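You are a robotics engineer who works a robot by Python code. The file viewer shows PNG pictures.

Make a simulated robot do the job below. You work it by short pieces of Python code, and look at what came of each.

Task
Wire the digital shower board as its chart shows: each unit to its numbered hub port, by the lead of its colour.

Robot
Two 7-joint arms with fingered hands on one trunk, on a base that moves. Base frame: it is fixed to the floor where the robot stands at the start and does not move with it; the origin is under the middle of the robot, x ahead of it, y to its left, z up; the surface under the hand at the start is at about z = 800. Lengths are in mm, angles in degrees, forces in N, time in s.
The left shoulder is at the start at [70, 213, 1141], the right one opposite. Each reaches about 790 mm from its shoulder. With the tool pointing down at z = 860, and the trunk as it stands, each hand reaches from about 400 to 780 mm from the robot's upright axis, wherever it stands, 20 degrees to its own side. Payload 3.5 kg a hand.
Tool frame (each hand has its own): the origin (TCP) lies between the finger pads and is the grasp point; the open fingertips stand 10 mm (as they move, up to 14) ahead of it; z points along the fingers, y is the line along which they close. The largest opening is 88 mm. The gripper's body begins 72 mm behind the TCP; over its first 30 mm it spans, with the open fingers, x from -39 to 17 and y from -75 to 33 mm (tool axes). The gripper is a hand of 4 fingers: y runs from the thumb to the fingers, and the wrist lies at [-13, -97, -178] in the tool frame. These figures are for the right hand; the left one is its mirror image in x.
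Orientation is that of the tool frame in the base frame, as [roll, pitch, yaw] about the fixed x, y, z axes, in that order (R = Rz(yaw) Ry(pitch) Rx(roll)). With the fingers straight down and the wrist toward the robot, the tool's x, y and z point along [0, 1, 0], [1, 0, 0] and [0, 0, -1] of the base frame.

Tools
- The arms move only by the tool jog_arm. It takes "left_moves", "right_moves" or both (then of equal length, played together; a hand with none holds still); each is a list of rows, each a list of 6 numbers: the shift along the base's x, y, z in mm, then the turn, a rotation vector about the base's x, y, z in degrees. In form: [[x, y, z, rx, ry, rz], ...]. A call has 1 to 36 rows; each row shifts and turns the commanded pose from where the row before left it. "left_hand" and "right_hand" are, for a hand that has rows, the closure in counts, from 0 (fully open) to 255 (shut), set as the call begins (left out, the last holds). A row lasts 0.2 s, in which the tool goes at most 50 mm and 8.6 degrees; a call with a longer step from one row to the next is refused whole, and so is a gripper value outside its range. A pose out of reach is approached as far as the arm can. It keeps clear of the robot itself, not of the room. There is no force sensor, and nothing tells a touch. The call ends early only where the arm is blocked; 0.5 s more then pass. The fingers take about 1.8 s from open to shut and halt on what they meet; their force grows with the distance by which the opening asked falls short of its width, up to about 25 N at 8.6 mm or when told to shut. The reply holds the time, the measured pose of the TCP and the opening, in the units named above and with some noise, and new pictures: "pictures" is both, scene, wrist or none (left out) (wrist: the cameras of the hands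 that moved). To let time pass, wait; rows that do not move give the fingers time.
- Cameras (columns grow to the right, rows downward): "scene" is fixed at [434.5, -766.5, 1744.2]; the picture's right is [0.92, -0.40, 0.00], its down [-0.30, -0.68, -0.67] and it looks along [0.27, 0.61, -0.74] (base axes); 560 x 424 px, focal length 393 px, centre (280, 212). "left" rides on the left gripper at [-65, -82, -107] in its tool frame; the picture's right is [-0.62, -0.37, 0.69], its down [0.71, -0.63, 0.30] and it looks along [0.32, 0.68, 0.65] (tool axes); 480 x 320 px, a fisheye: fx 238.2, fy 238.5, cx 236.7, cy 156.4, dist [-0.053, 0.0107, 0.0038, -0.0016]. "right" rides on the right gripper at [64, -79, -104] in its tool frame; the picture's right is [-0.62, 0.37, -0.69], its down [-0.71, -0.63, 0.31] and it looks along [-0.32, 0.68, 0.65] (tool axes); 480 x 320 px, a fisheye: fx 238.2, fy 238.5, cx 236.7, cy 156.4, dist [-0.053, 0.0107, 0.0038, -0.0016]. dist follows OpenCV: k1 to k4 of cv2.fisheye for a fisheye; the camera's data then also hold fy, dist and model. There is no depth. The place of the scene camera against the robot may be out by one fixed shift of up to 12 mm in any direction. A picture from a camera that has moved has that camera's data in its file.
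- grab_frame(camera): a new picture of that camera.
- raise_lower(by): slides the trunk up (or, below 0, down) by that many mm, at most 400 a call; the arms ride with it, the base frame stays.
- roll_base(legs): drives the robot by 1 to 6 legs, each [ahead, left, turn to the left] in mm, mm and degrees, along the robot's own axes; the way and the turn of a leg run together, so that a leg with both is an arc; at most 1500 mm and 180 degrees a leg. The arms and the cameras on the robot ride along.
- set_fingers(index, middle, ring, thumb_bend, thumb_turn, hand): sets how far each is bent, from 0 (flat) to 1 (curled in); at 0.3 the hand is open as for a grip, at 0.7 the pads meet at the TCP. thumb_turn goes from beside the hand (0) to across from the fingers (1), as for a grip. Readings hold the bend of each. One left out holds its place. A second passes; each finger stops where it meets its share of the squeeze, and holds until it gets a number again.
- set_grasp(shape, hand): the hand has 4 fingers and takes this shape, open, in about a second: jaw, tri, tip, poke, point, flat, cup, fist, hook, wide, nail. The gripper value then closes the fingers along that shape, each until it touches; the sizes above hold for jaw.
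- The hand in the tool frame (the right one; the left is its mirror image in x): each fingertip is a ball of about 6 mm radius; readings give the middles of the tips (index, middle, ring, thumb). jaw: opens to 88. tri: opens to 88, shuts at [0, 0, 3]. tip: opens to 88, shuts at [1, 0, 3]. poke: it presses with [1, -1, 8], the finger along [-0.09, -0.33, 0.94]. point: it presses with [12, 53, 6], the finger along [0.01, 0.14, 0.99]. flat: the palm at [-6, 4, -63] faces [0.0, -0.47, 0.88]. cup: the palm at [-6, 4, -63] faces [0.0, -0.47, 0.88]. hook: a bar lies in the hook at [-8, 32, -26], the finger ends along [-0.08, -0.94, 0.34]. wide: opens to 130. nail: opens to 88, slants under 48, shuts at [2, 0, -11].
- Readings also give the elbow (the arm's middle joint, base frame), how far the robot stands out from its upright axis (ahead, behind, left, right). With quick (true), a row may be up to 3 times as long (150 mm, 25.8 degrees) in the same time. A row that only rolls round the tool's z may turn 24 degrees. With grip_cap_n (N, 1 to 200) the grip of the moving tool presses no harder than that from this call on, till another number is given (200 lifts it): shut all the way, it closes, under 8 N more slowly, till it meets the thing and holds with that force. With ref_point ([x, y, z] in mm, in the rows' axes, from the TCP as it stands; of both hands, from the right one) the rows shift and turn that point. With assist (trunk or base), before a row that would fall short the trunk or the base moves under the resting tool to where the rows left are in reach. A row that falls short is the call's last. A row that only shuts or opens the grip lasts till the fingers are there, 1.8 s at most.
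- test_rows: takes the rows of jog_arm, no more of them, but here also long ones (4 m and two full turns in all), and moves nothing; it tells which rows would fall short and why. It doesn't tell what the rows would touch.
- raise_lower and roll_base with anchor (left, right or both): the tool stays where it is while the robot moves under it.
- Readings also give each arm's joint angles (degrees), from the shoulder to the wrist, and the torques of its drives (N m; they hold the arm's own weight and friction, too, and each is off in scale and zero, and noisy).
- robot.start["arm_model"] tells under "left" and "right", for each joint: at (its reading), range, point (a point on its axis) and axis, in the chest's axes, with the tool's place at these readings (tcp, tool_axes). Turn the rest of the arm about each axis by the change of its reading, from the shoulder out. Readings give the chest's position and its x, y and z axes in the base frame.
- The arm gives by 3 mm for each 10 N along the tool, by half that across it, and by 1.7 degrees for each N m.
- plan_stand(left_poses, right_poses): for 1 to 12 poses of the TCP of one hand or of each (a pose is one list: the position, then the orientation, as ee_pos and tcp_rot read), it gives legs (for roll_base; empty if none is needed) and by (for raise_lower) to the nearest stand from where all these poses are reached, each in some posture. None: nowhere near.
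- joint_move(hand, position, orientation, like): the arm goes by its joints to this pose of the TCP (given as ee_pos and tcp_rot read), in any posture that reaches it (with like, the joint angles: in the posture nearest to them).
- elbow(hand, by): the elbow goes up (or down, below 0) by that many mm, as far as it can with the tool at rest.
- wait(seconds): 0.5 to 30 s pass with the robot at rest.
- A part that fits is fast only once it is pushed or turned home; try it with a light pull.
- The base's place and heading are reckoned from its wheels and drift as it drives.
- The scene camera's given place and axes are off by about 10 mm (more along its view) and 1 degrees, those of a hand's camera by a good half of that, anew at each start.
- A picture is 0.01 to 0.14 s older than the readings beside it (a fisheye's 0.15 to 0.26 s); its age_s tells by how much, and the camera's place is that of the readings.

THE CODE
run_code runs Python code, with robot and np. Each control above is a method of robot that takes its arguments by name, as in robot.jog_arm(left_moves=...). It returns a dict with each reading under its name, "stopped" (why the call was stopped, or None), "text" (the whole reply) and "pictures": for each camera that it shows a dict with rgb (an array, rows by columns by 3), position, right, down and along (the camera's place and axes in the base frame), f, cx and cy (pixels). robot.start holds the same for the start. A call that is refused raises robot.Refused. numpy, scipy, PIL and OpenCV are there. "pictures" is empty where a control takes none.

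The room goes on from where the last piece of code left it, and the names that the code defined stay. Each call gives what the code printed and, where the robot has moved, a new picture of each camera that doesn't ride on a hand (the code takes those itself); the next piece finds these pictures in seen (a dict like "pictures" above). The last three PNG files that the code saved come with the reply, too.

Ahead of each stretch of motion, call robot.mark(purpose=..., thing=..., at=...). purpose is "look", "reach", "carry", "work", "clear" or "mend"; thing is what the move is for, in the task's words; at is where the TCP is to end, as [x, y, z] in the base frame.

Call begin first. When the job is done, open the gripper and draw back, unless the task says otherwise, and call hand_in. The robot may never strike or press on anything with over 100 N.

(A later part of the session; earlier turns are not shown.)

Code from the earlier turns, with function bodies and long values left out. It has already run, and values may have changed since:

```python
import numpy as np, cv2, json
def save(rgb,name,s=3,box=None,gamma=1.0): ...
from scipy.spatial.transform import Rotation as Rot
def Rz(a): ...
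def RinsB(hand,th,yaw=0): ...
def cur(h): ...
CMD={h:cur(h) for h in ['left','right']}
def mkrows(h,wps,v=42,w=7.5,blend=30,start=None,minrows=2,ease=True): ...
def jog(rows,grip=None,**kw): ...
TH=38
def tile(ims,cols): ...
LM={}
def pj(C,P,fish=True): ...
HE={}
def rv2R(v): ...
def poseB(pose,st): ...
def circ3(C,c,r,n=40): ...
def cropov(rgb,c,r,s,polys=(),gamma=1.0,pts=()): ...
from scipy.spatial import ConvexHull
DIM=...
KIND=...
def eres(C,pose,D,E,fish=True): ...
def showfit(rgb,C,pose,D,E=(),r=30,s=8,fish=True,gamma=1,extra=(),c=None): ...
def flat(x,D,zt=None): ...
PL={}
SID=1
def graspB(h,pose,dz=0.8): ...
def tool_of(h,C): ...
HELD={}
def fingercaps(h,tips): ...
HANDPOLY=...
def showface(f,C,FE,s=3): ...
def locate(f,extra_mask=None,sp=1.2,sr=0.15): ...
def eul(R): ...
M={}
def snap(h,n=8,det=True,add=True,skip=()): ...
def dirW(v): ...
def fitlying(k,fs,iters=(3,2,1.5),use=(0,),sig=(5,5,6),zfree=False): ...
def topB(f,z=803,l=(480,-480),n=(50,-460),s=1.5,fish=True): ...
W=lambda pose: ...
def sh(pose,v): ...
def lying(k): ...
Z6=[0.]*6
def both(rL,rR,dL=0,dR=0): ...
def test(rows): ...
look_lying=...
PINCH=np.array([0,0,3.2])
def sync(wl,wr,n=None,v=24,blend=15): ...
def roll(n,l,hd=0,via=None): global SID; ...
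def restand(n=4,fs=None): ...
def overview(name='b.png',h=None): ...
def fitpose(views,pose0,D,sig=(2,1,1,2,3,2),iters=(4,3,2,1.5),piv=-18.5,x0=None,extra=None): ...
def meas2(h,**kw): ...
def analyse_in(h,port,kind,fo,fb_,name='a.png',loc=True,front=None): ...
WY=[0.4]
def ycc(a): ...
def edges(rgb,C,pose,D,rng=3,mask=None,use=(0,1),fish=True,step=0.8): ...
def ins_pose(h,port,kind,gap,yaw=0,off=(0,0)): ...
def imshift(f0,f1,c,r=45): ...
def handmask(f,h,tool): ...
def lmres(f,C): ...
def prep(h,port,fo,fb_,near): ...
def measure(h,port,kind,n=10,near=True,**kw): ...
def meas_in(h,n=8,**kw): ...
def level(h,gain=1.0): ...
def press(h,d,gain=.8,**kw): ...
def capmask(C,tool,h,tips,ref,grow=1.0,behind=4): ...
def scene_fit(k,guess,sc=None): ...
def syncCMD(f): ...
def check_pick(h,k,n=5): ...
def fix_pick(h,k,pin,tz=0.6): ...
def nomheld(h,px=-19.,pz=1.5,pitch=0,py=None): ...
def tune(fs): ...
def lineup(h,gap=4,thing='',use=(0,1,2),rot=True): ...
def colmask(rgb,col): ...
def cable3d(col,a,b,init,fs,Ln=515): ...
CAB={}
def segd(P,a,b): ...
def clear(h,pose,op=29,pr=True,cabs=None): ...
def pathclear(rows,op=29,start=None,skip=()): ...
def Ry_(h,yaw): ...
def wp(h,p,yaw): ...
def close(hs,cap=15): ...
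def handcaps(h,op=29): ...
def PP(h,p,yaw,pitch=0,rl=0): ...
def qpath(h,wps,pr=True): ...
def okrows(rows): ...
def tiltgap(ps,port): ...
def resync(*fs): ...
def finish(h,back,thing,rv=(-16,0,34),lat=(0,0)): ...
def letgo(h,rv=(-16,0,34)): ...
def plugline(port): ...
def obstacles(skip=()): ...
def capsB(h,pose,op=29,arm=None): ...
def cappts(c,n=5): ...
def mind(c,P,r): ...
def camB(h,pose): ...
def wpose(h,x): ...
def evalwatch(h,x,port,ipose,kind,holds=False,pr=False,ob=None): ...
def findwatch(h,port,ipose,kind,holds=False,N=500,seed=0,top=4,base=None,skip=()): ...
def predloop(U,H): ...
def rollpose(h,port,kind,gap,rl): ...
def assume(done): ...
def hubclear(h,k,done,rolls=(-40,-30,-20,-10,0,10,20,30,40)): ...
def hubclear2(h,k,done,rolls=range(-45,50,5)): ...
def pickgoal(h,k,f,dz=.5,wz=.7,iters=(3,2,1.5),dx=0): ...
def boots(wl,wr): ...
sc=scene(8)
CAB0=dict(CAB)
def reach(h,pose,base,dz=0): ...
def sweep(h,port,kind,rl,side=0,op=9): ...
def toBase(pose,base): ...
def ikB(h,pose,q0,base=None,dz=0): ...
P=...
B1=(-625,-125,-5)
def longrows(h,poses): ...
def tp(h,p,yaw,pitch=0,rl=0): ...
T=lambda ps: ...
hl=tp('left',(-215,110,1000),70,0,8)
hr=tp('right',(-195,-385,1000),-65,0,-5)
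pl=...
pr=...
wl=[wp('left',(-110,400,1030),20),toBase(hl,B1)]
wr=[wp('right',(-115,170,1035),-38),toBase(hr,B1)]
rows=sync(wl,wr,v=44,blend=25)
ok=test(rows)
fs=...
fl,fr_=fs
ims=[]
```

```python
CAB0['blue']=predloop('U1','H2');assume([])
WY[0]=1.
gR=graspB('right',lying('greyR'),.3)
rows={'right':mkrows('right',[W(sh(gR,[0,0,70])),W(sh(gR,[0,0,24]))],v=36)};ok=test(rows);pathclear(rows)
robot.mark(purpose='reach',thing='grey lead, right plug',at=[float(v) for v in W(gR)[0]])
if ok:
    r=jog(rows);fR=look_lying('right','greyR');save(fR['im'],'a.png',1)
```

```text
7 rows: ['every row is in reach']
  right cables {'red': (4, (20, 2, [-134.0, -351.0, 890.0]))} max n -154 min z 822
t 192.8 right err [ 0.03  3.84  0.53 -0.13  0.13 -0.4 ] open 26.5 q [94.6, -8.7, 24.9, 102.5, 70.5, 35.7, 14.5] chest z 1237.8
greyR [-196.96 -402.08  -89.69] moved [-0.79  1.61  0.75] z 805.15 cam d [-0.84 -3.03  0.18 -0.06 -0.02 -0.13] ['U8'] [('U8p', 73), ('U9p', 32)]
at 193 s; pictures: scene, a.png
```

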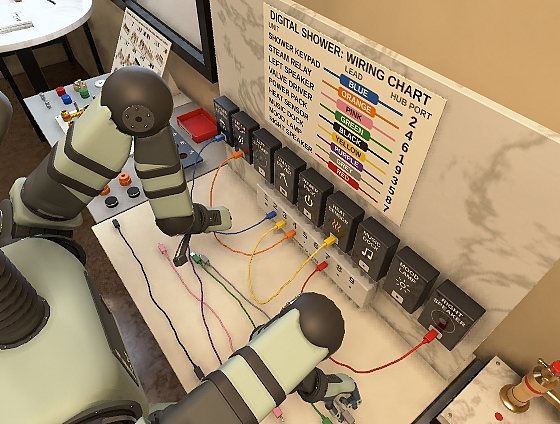

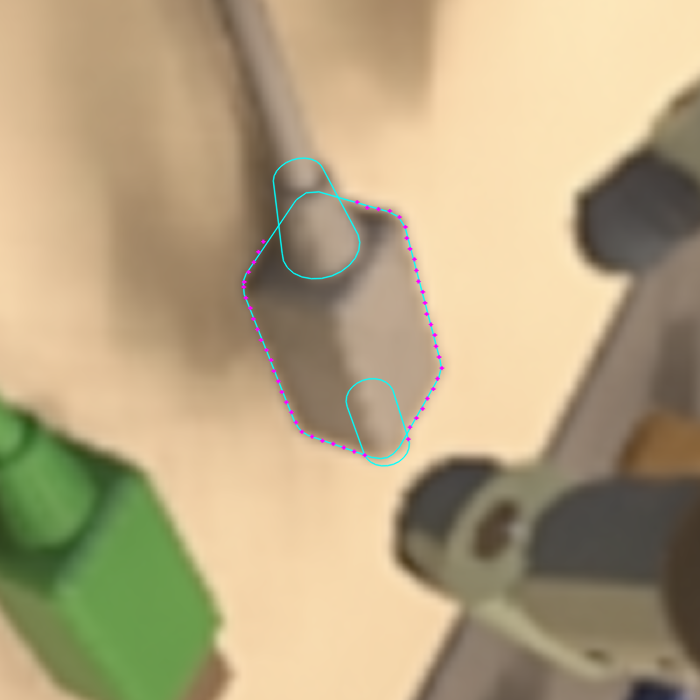

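```python
gr=pickgoal('right','greyR',fR,dz=.2,dx=-1)
r=jog({'right':mkrows('right',[gr],v=10,w=4)})
f2,pinR=check_pick('right','greyR');save(f2['im'],'a.png',1)
```

```text
greyR at [-197.04 -401.93  805.24] yaw -89.6
t 194.3 right err [ 1.69  1.89  1.64 -0.23 -0.16  0.04] open 26.5 q [90.5, -9.5, 22.6, 98.8, 68.5, 38.4, 13.3] chest z 1237.8
right greyR pinch in plug frame [-18.69   0.33   1.22] plug moved [-0.23 -0.83 -1.26] 0.3 tips [ -0.5  19.1   2.5  -1.7 -20.3   3.4]
at 194 s; pictures: scene, a.png
```

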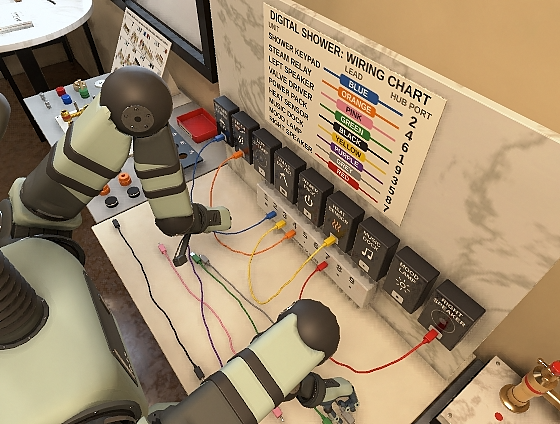

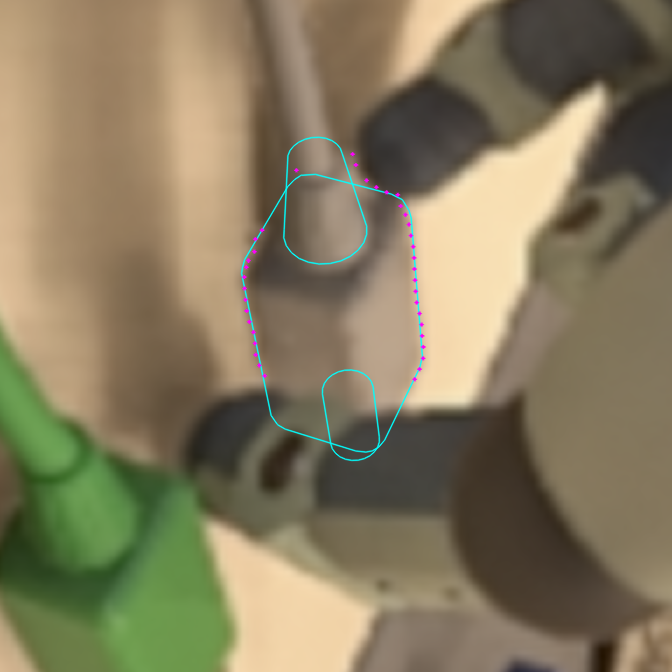

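```python
close(['right'],15);syncCMD(f2)
HELD['right']=nomheld('right',-18,1.6,pitch=-3,py=.5)
gL=graspB('left',flat([-225,104,96],DIM['barrel']),.5)
rR=mkrows('right',[PP('right',(-195,-412,825),-89),PP('right',(-180,-452,895),-86)],v=18,blend=12)
rL=mkrows('left',[W(sh(gL,[0,0,50]))],v=30)
rows=both(rL,rR,1,0);ok=test(rows);pathclear(rows)
if ok:
    robot.mark(purpose='carry',thing='grey lead: draw it clear of the green plug',at=[float(v) for v in PP('right',(-180,-452,895),-86)[0]])
    r=jog(rows)
    fL=snap('left',8);locate(fL);save(np.hstack([topB(fL,l=(230,-20),n=(-150,-320),s=4),]),'b.png',1);save(fL['rgb'],'a.png',2,gamma=.8)
```

```text
t 195.2 right err [ 1.99  2.49  1.44 -0.18 -0.39  0.03] open 8.2 q [90.5, -9.5, 22.6, 98.8, 68.7, 38.5, 13.4] chest z 1237.7
[[[0.2, 13.5, 3.5], [-1.4, -12.0, 2.6]]]
8 rows: ['every row is in reach']
  left cables {} max n -179 min z 848
  right cables {'red': (2, (19, 2, [-134.0, -351.0, 890.0]))} max n -140 min z 806
t 197.4 left err [-0.13  0.8   1.43  0.29 -0.24  0.13] open 27.7 q [100.3, -17.2, 18.3, 117.0, 69.9, 21.8, 41.8] chest z 1238.3
t 197.4 right err [-1.49  5.82 -1.32  0.15  0.21 -0.34] open 7.4 q [111.2, 3.6, 21.3, 116.6, 55.9, 41.4, -0.1] chest z 1238.3
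at 198 s; pictures: scene, b.png, a.png
```

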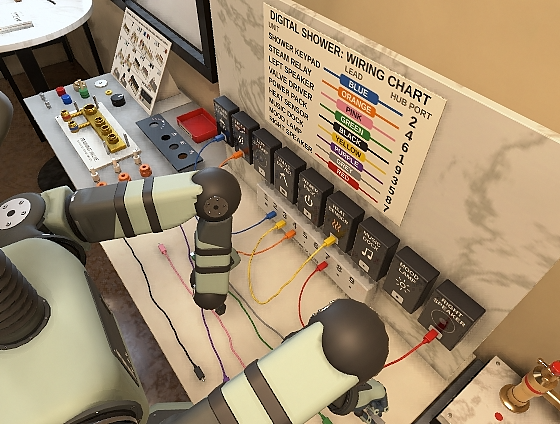

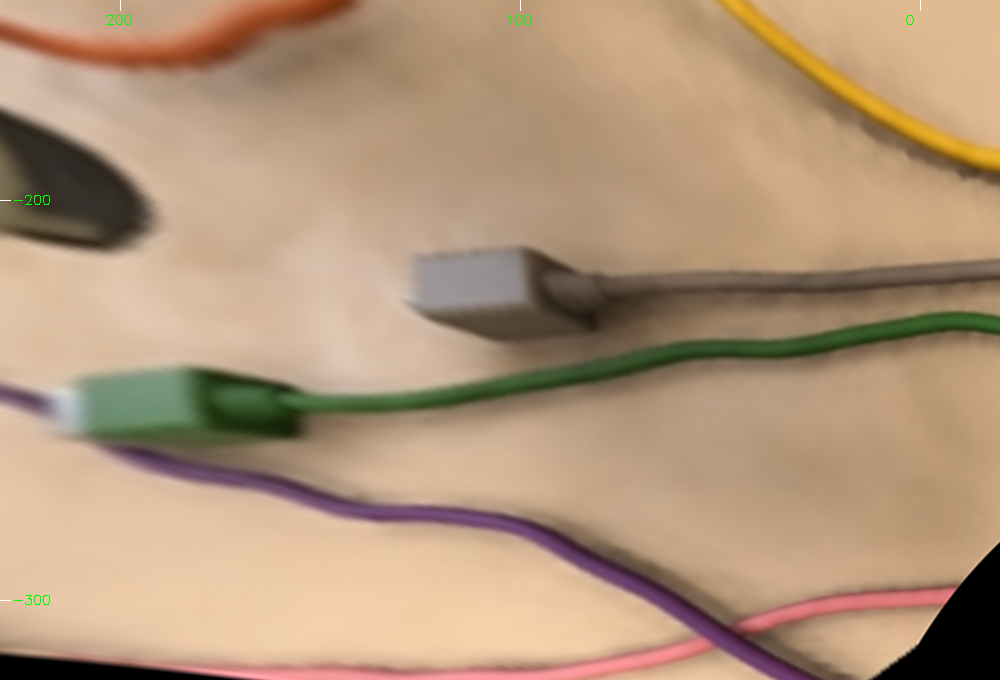

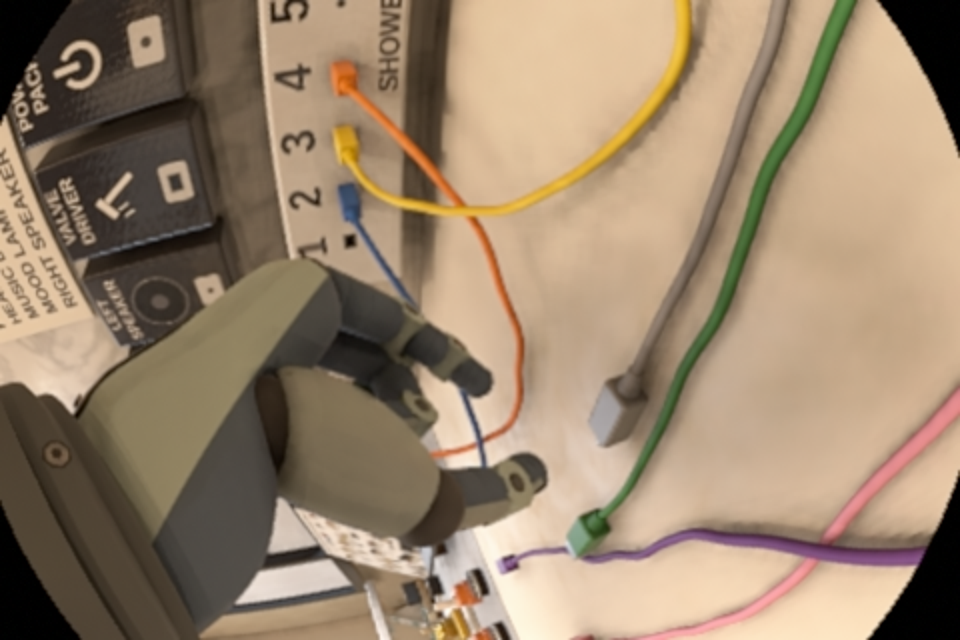

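```python
PL['greyL']=np.array([-224.,112,92]);fL['mask']=HANDPOLY['left']
ps,Es=fitlying('greyL',[fL],iters=(8,5,4,3,2,1.5),sig=(8,8,8));print(PL['greyL'],fL['d'])
im=showfit(fL['rgb'],fL['C'],ps,DIM['barrel'],Es[0],r=40,s=8,gamma=.8);save(im,'a.png',1)
gl=pickgoal('left','greyL',fL,dz=.8,wz=.3,dx=0)
rows={'left':mkrows('left',[(gl[0]+dirW([1,0,20]),gl[1])],v=16,w=4)};print(test(rows),poseB(gl,SID)[0])
```

```text
[-226.84  112.86   95.17] [-0.22 -2.44 -0.65 -0.2   0.01 -0.15]
greyL at [-227.2   111.78  805.86] yaw 94.1
4 rows: ['every row is in reach']
True [-225.56   92.98  808.4 ]
at 198 s; pictures: scene, a.png
```

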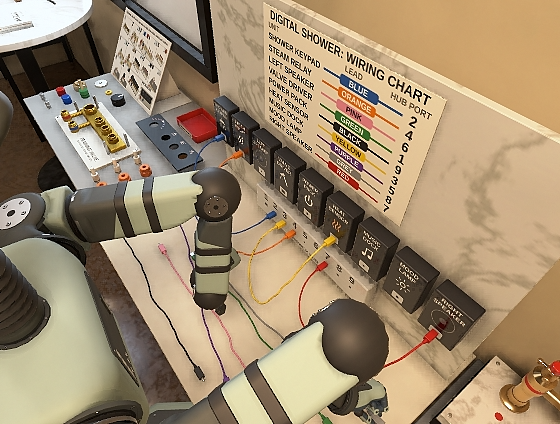

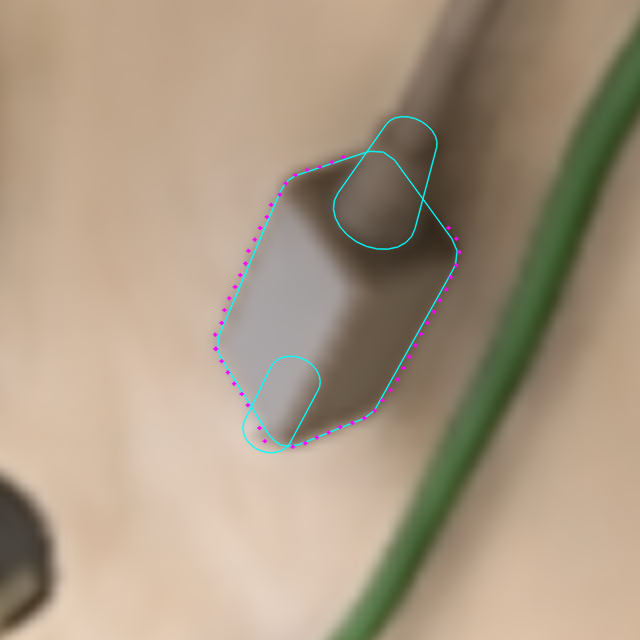

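```python
def offp(g,k,v): return g[0]+dirW(lying(k)[1]@np.array(v,float)),g[1]
wps=[offp(gl,'greyL',(35,-9,16)),offp(gl,'greyL',(35,-9,1.5)),offp(gl,'greyL',(27,-0.5,1.2)),offp(gl,'greyL',(0,0,0.2))]
rows={'left':mkrows('left',wps[:2],v=14,blend=6)+mkrows('left',wps[2:],v=8,blend=3,start=wps[1])};ok=test(rows);pathclear(rows)
robot.mark(purpose='reach',thing='grey lead, left plug',at=[float(v) for v in gl[0]])
if ok:
    r=jog(rows);f1,pinL=check_pick('left','greyL');save(f1['im'],'a.png',1);save(f1['rgb'],'b.png',2,gamma=.8)
```

```text
14 rows: ['every row is in reach']
  left cables {'orange': (6, (18, 2, [-159.0, 127.0, 822.0]))} max n -176 min z 798
t 201.0 left err [-0.36 -0.08  1.4   0.13 -0.1   0.39] open 28.6 q [89.3, -14.0, 16.3, 108.1, 72.1, 28.0, 38.6] chest z 1237.5
left greyL pinch in plug frame [-18.09   1.14   1.09] plug moved [ 1.52  0.39 -0.88] 0.9 tips [ -0.2  19.3   2.6  -0.1 -18.7   2.5]
at 201 s; pictures: scene, a.png, b.png
```

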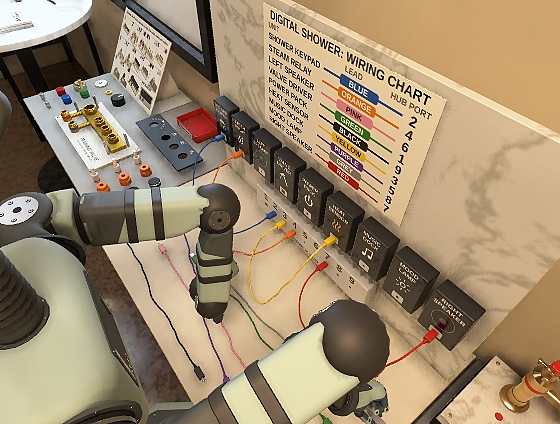

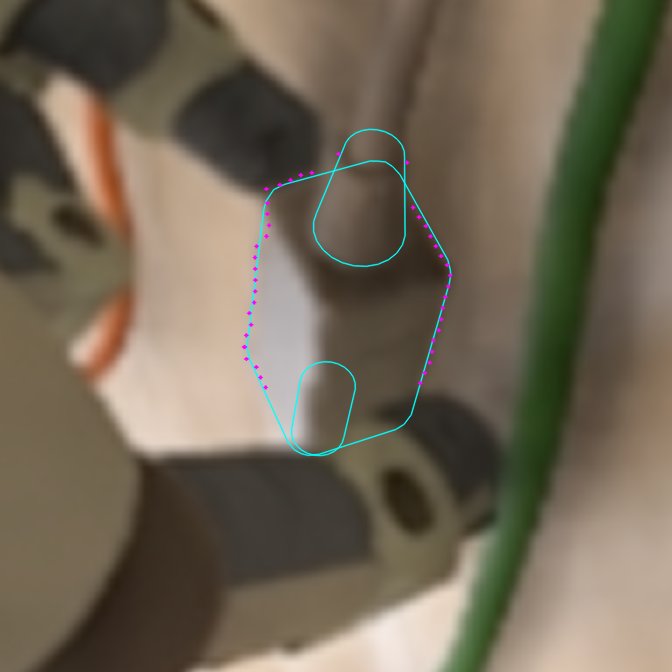

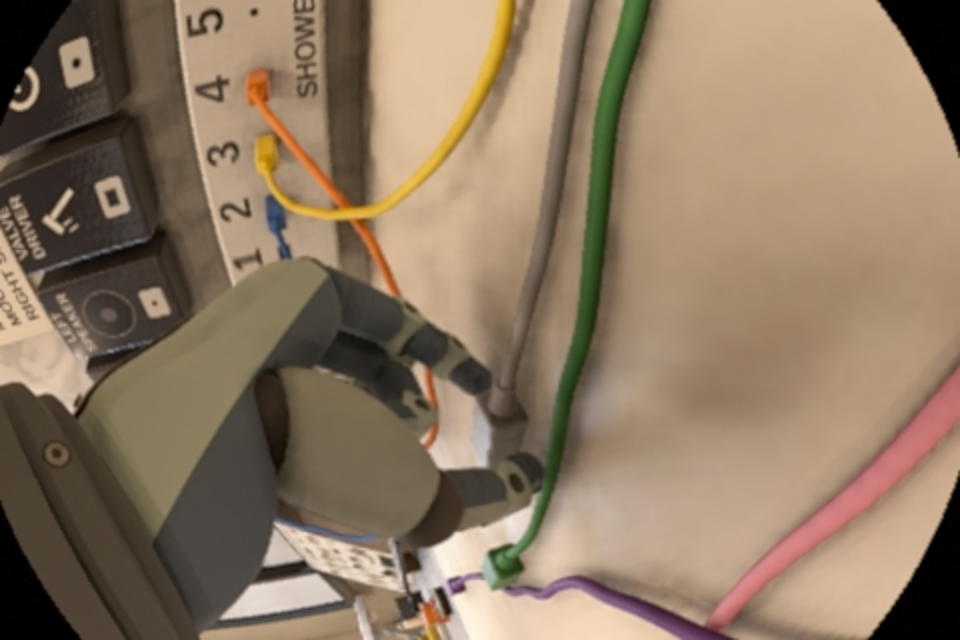

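```python
close(['left'],15);syncCMD(f1)
f2=snap('right',5);locate(f2);syncCMD(f2)
HELD['left']=nomheld('left',-18,1.5,pitch=-3,py=1.0)
ip=rollpose('left','H8','barrel',4,38);XW=findwatch('right','H8',ip,'barrel',True,N=500,top=3)
xw=np.array([-64,-298,864,-16,2,-2.]);evalwatch('right',xw,'H8',ip,'barrel',True,True)
wl=[PP('left',(-226,108,850),92),PP('left',(-222,20,940),70,0,15),PP('left',(-195,-120,960),25,0,30),W(sh(rollpose('left','H8','barrel',85,38),[0,-8,30])),W(rollpose('left','H8','barrel',14,38))]
wr=[PP('right',(-195,-440,915),-82),PP('right',(-215,-400,965),-62,0,-6),PP('right',(-180,-330,975),-30),W(sh(wpose('right',xw),[-50,0,50])),W(wpose('right',xw))]
rows=sync(wl,wr,v=32,blend=14);ok=test(rows);pathclear(rows,op=9);boots(wl,wr)
```

```text
t 202.1 left err [-0.66 -0.48  1.2   0.13 -0.1   0.29] open 19.1 q [89.3, -14.0, 16.3, 108.2, 72.1, 28.1, 38.7] chest z 1237.5
[[[-0.8, 11.2, 2.5], [-0.3, -12.5, 1.6]]]
[ -61. -281.  882.  -11.   -1.    2.] cost 7.6 dist 299 az 45 el 11 | cable 33 hand 32 board 22 table 71 | img 28 los 50 3 17
     ik [ 104.    9.    6.   90.  -35.   17. -107.] 0.1
[ -93. -291.  895.  -44.   -4.    1.] cost 10.1 dist 287 az 27 el 13 | cable 47 hand 33 board 62 table 83 | img 34 los 45 3 48
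     ik [111.  -4.  16. 106.  12.  49. -57.] 0.0
[ -94. -273.  912.  -38.   -6.    8.] cost 10.3 dist 295 az 27 el 12 | cable 65 hand 32 board 61 table 99 | img 59 los 45 3 49
     ik [111.  -1.  12. 110. -10.  56. -77.] 0.0
[ -64. -298.  864.  -16.    2.   -2.] cost 8.1 dist 302 az 45 el 9 | cable 22 hand 40 board 25 table 53 | img 28 los 50 2 14
20 rows: ['every row is in reach']
  left cables {'yellow': (19, (14, 12, [-129.0, -100.0, 933.0])), 'red': (19, (29, 3, [-38.0, -90.0, 871.0]))} max n -34 min z 814
  right cables {'red': (19, (22, 11, [-118.0, -376.0, 935.0]))} max n -53 min z 853
   boots [-225.   70.  850.] [-200. -402.  915.] 477.0
   boots [-235.  -16.  940.] [-233. -366.  965.] 352.0
   boots [-229. -136.  960.] [-213. -311.  975.] 176.0
   boots [-133. -143.  901.] [-132. -294.  909.] 151.0
   boots [ -61. -135.  871.] [ -82. -294.  859.] 160.0
at 202 s; pictures: scene
```

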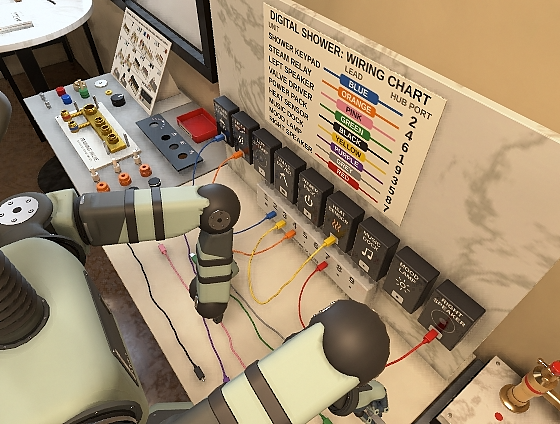

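```python
xw=np.array([-63,-288,874,-13,0,0.]);evalwatch('right',xw,'H8',ip,'barrel',True,True)
wr[-2:]=[W(sh(wpose('right',xw),[-50,0,45])),W(wpose('right',xw))]
rows=sync(wl,wr,v=32,blend=14);ok=test(rows);pathclear(rows,op=9)
if ok:
    robot.mark(purpose='carry',thing='grey lead to hub port 8',at=[float(v) for v in wl[-1][0]])
    r=jog(rows)
    ps=measure('left','H8','barrel',near=False,starts=[(0,0),(6,0),(-4,0),(0,5),(0,-5)],use=(0,1,2))
    overview(h='left')
```

```text
[ -63. -288.  874.  -13.    0.    0.] cost 8.0 dist 300 az 45 el 10 | cable 29 hand 34 board 24 table 62 | img 26 los 50 2 15
20 rows: ['every row is in reach']
  left cables {'yellow': (19, (14, 12, [-129.0, -100.0, 933.0])), 'red': (19, (29, 3, [-38.0, -90.0, 871.0]))} max n -34 min z 814
  right cables {'red': (19, (29, 11, [-118.0, -376.0, 935.0]))} max n -53 min z 864
t 207.1 left err [-1.02  5.04 -1.65  0.06  0.06 -0.08] open 12.2 q [103.6, -11.7, 28.1, 74.8, 28.2, 0.9, -102.1] chest z 1238.7
t 207.1 right err [-2.74  1.59  0.8   0.16  0.2  -0.4 ] open 8.3 q [99.0, 24.3, 28.5, 92.4, -15.1, 14.6, -121.9] chest z 1238.7
  start 0 0 score 58.5 [-9.21 -1.67 -2.81] [34.1  -0.07 -7.02]
  start 6 0 score 54.1 [-10.64  -1.25 -11.97] [ 31.85  15.49 -10.44]
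  start -4 0 score 80.7 [-10.31  -4.87  -1.76] [ 48.56  -3.68 -13.18]
  start 0 5 score 65.9 [-12.     0.71   6.61] [ 33.04 -11.2   -0.14]
  start 0 -5 score 89.5 [-11.41  -5.16  -2.63] [ 50.93  -0.99 -15.5 ]
cams [ 0.5  -3.3  -0.24  0.01  0.   -0.04] 2 0 [ 0.39 -2.24 -0.2  -0.29 -0.15 -0.12] 6 33
change [  3.01   1.01   1.72  13.08  -5.76 -13.77] score 90.0 | TIP [-11.41  -5.16  -2.63] front [-20.58  -2.87  -1.7 ] rot [ 50.93  -0.99 -15.5 ] pinch [-20.94  -0.62   0.1 ]
at 207 s; pictures: scene, a.png, b.png
```

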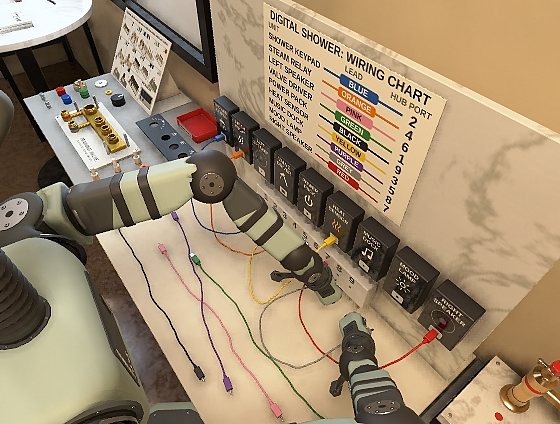

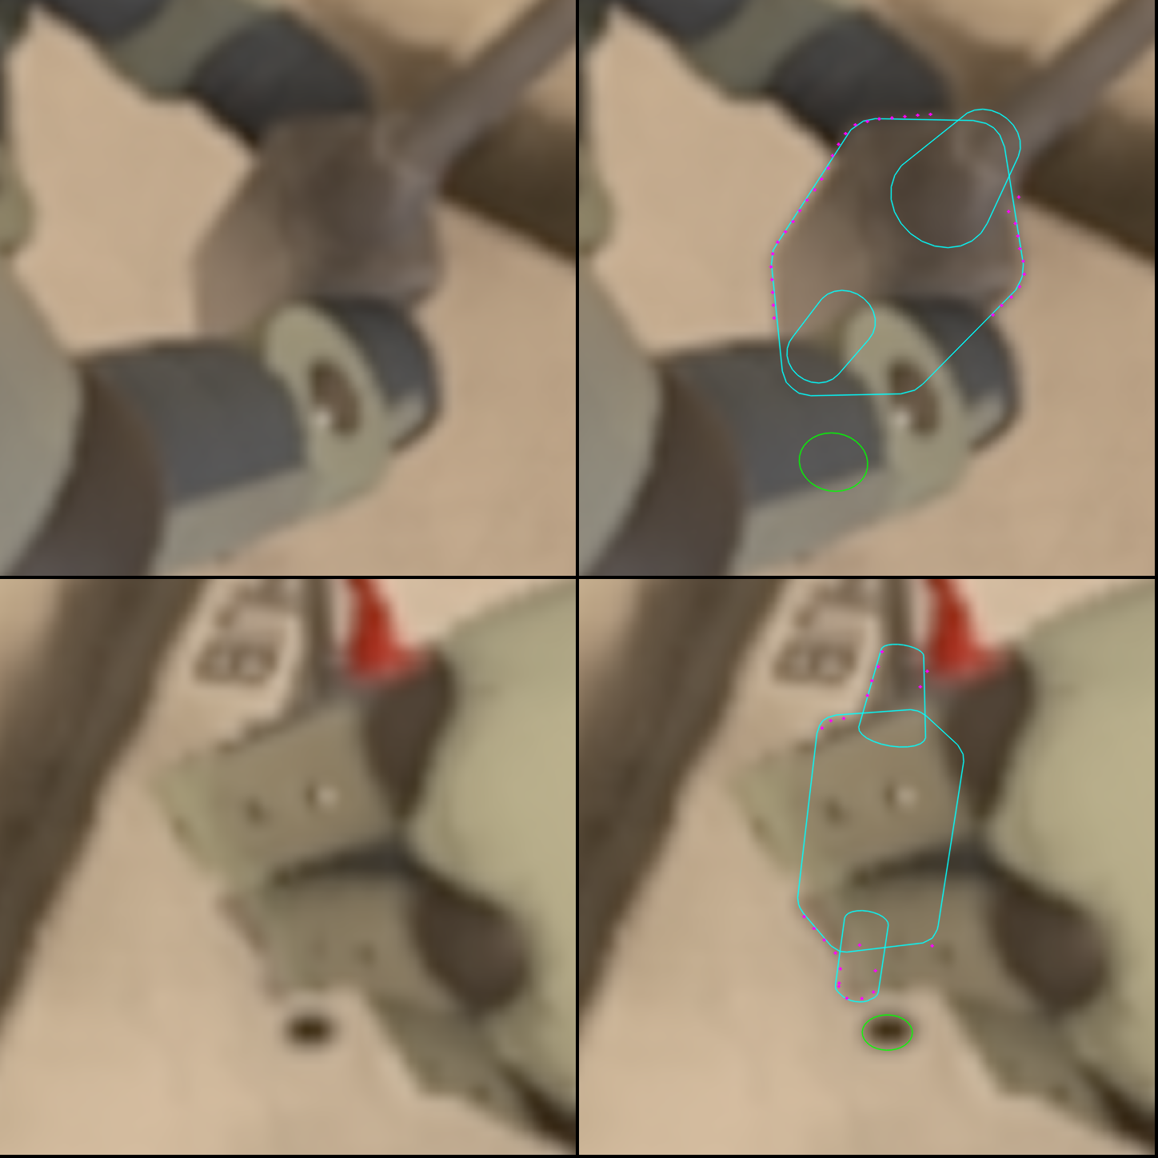

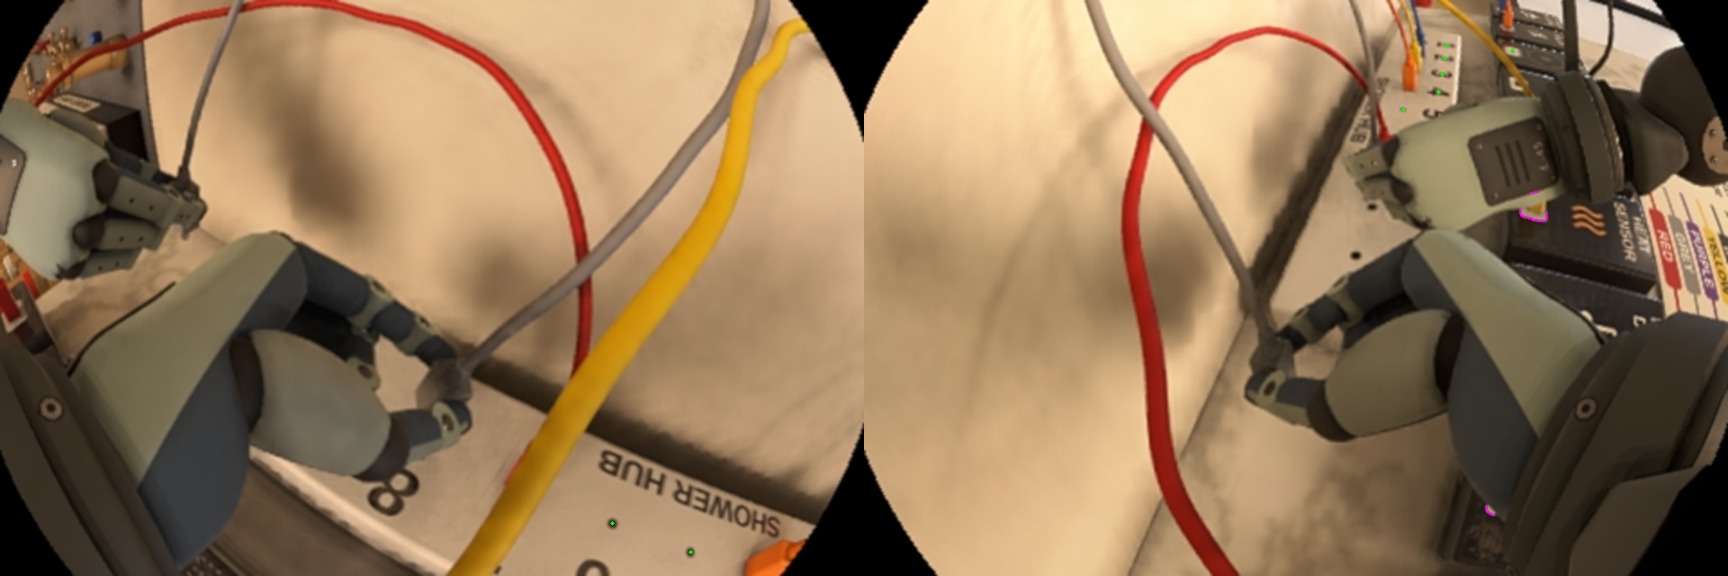

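```python
m=M['left'];fo,fb_=m['fo'],m['fb'];print(fo['tips'],fb_['tips'])
print(robot.test_rows(left_moves=[Z6])['text'])
ims=[]
for st in ((0,0,0),(10,0,-10),(0,5,-15),(15,-5,-15),(-10,10,-5)):
    p0=nomheld('left',-19,1.5,py=0);p0=(PINCH+p0[1]@rv2R(st)@p0[1].T@(p0[0]-PINCH),p0[1]@rv2R(st))
    mk=capmask(HE['left'],(np.zeros(3),np.eye(3)),'left',fo['tips'],PINCH,grow=.8)[0]
    ps,Es,x,sd=fitpose([(fo['rgb'],HE['left'],mk,(0,2))],p0,DIM['barrel'],sig=(2,1,1.5,8,8,8),iters=(4,3,2,1.5))
    s=np.exp(-.5*(eres(HE['left'],ps,DIM['barrel'],Es[0])/.45)**2).sum()
    print(st,s.round(),'pinch',ps[1].T@(PINCH-ps[0]),'rot',eul(RinsB('left',TH,0)@ps[1]),sd.round(1))
    ims.append(showfit(fo['rgb'],HE['left'],ps,DIM['barrel'],Es[0],r=30,s=8,gamma=.6))
ims.append(cropov(fo['rgb'],pj(HE['left'],PINCH),30,8,gamma=.55))
save(tile(ims,3),'a.png',1)
c=pj(fb_['C'],LM['H8']+[-30,-20,20]);im=np.ascontiguousarray(np.clip(cropov(fb_['rgb'],c,60,7,gamma=.7),0,255).astype(np.uint8));tl=tool_of('left',fo['C'])
for a,b,r_ in capsB('left',tl,9):
    uv=np.vstack([circ3(fb_['C'],a,r_),circ3(fb_['C'],b,r_)]);H=uv[ConvexHull(uv).vertices];cv2.polylines(im,[np.round((H-[int(c[0])-60,int(c[1])-60])*7).astype(np.int32)],True,(0,255,255),1)
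save(im,'b.png',1)
```

```text
[[ -1.4  10.1   2.7]
 [  6.6  -2.3 -48.7]
 [ 20.4  -2.9 -55.1]
 [  6.2 -11.7   2.2]] [[  1.   11.7   4.3]
 [ -7.   -1.9 -48.6]
 [-20.7  -2.9 -55.9]
 [  0.2 -10.6   2.6]]
every row is in reach
left fingertips at the last pose, as now bent (base frame): [[779.0, -325.0, 865.0], [760.0, -349.0, 910.0], [769.0, -354.0, 921.0], [781.0, -309.0, 883.0]]
(0, 0, 0) 49.0 pinch [-21.53  -0.25   0.61] rot [ -5.3  -18.62   2.24] [0.8 0.5 0.3 2.  3.3 3. ]
(10, 0, -10) 52.0 pinch [-18.35  -0.23   0.58] rot [  8.83   4.52 -24.21] [0.8 0.4 0.2 1.1 0.7 1. ]
(0, 5, -15) 58.0 pinch [-18.29  -0.02   0.58] rot [ 14.56   5.14 -27.04] [0.8 0.3 0.2 1.  0.5 1.1]
(15, -5, -15) 60.0 pinch [-19.65  -1.26  -0.38] rot [ 14.4   -9.22 -12.39] [0.9 0.4 0.3 1.3 0.5 0.7]
(-10, 10, -5) 60.0 pinch [-17.93  -0.19   0.46] rot [ 13.93   5.24 -26.28] [0.8 0.4 0.3 0.9 0.6 1.1]
at 207 s; pictures: scene, a.png, b.png
```

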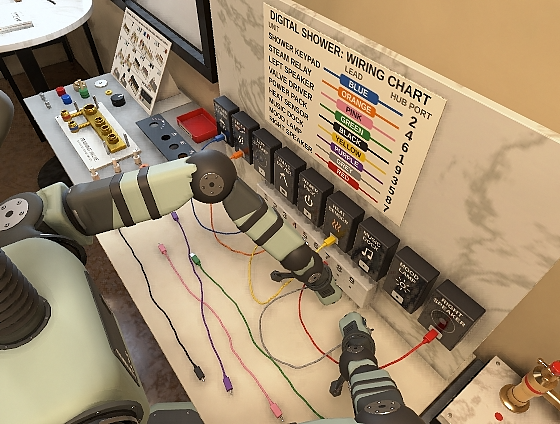

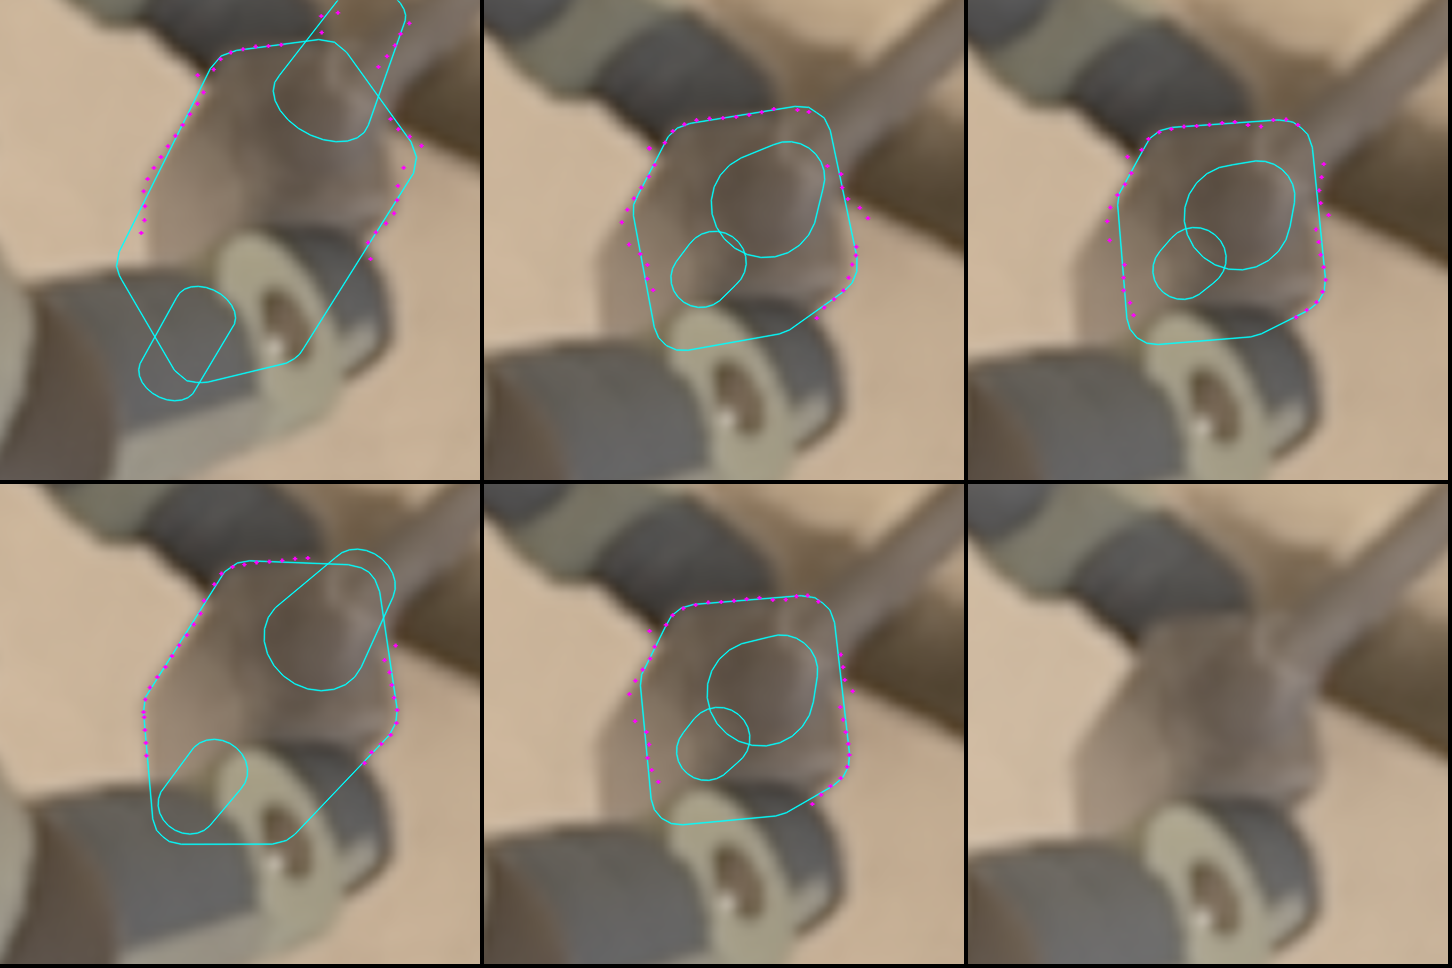

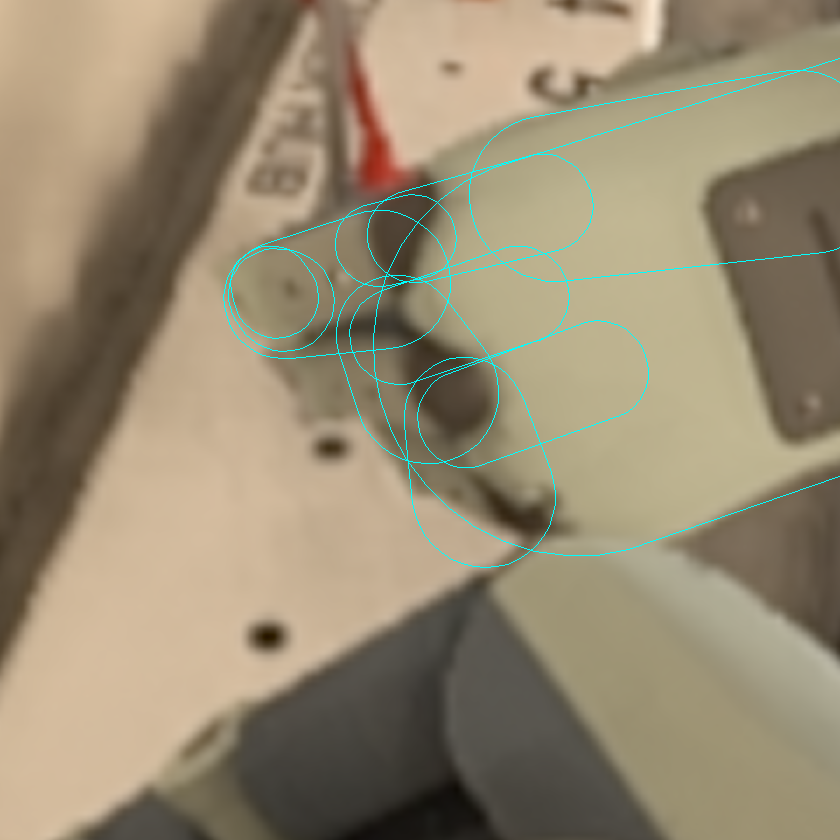

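```python
robot.mark(purpose='mend',thing='grey plug skewed in the pinch: ease the squeeze',at=[float(v) for v in cur('left')[0]])
r=jog({'left':[Z6,Z6,Z6]},{'left':255},grip_cap_n=5);print(r['left_fingertips'])
f=snap('left',5,add=False);save(cropov(f['rgb'],pj(HE['left'],PINCH),34,12,gamma=.55),'a.png',1)
```

```text
t 208.0 left err [-1.02  5.04 -1.65  0.06  0.06 -0.08] open 12.7 q [103.6, -11.7, 28.2, 74.9, 28.3, 0.9, -102.1] chest z 1238.7
[[-0.9, 10.8, 2.6], [6.1, -1.3, -45.5], [21.1, -4.8, -53.0], [3.1, -13.3, 2.1]]
at 208 s; pictures: scene, a.png
```

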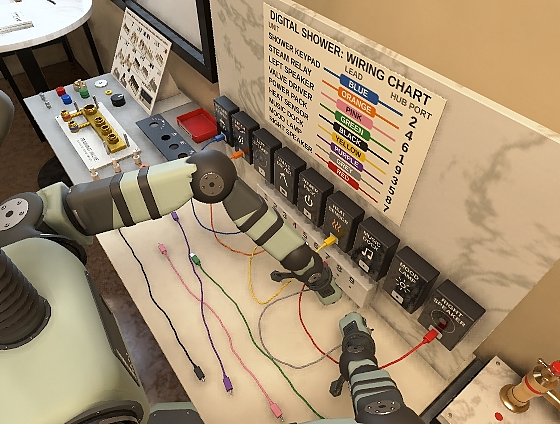

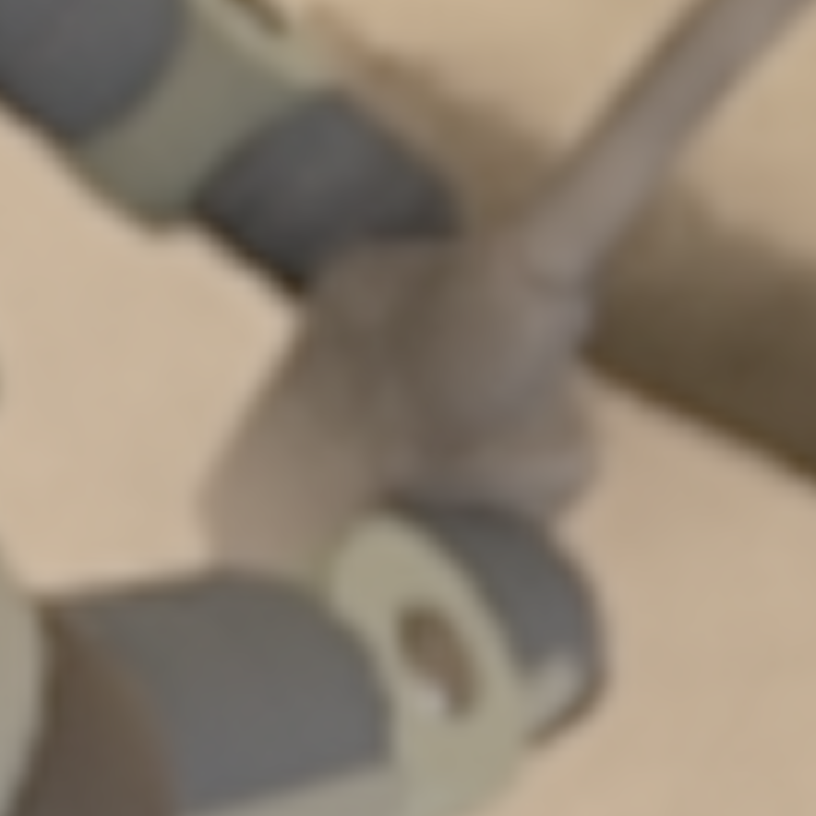

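```python
def handcaps(h,op=29):
    m=np.array([1 if h=='right' else -1,1,1.]);o=op/2+6
    c=fingercaps(h,[m*[1,o,3],0,0,m*[0,-o,2]])
    c+=[(m*[-8,30,-60],m*[-10,22,-20],8.5),(m*[-23,28,-64],m*[-24,19,-26],8.5),(m*[-10,22,-20],m*[-8,-2,-46],7),(m*[-24,19,-26],m*[-21,-4,-53],7),
        (m*[0,-24,-30],m*[-2,-38,-72],13),(m*[-9,8,-78],m*[-11,-50,-112],24),(m*[-11,-50,-112],m*[-13,-97,-178],33),(m*[64,-79,-104],m*[68,-90,-116],22)]
    return c
im=np.ascontiguousarray(np.clip(cropov(fb_['rgb'],c,60,7,gamma=.7),0,255).astype(np.uint8))
for a,b,r_ in capsB('left',tl,9)[:8]:
    uv=np.vstack([circ3(fb_['C'],a,r_),circ3(fb_['C'],b,r_)]);H=uv[ConvexHull(uv).vertices];cv2.polylines(im,[np.round((H-[int(c[0])-60,int(c[1])-60])*7).astype(np.int32)],True,(0,255,255),1)
save(im,'b.png',1)
def los(ipose,hI,C0,T): return mind([(T,C0,0)],*cappts(capsB(hI,ipose,9),9))
for rl in (38,30,22):
  ip=rollpose('left','H8','barrel',4,rl);S=LM['H8'];print('roll',rl)
  for el in (-8,-3,2,8):
    print('  el',el,[(az,[round(los(ip,'left',S+280*np.array([-np.cos(np.radians(az))*np.cos(np.radians(el)),-np.sin(np.radians(az))*np.cos(np.radians(el)),np.sin(np.radians(el))]),S+t)) for t in ([-4,0,0],[-14,-4,-4],[-42,0,0])]) for az in (30,40,50,60,70)])
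```

```text
roll 38
  el -8 [(30, [-7, -5, 4]), (40, [-3, -3, 4]), (50, [3, 1, 4]), (60, [5, 5, 3]), (70, [11, 7, -2])]
  el -3 [(30, [-5, -7, 4]), (40, [-7, -5, 4]), (50, [-1, -2, 4]), (60, [3, 2, 2]), (70, [9, 5, -4])]
  el 2 [(30, [-2, -5, 4]), (40, [-7, -7, 4]), (50, [-5, -4, 4]), (60, [1, -1, 0]), (70, [8, 3, -6])]
  el 8 [(30, [2, -2, 4]), (40, [-4, -4, 4]), (50, [-8, -4, 4]), (60, [0, -4, -3]), (70, [5, 1, -7])]
roll 30
  el -8 [(30, [-5, -3, 4]), (40, [0, -1, 4]), (50, [6, 2, 4]), (60, [9, 6, 4]), (70, [14, 10, 1])]
  el -3 [(30, [-7, -5, 4]), (40, [-3, -3, 4]), (50, [3, 1, 4]), (60, [6, 6, 4]), (70, [11, 9, -1])]
  el 2 [(30, [-4, -6, 4]), (40, [-6, -5, 4]), (50, [0, -1, 4]), (60, [4, 4, 2]), (70, [10, 6, -3])]
  el 8 [(30, [-1, -4, 4]), (40, [-7, -7, 4]), (50, [-5, -3, 4]), (60, [1, 0, 0]), (70, [8, 4, -6])]
roll 22
  el -8 [(30, [-3, -2, 4]), (40, [1, 1, 4]), (50, [7, 4, 4]), (60, [12, 7, 4]), (70, [17, 9, 2])]
  el -3 [(30, [-5, -4, 4]), (40, [-1, -1, 4]), (50, [6, 2, 4]), (60, [10, 6, 4]), (70, [15, 9, 2])]
  el 2 [(30, [-7, -5, 4]), (40, [-3, -3, 4]), (50, [4, 1, 4]), (60, [7, 6, 4]), (70, [12, 9, 0])]
  el 8 [(30, [-3, -6, 4]), (40, [-7, -5, 4]), (50, [0, 0, 4]), (60, [4, 5, 3]), (70, [10, 8, -3])]
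at 208 s; pictures: b.png
```

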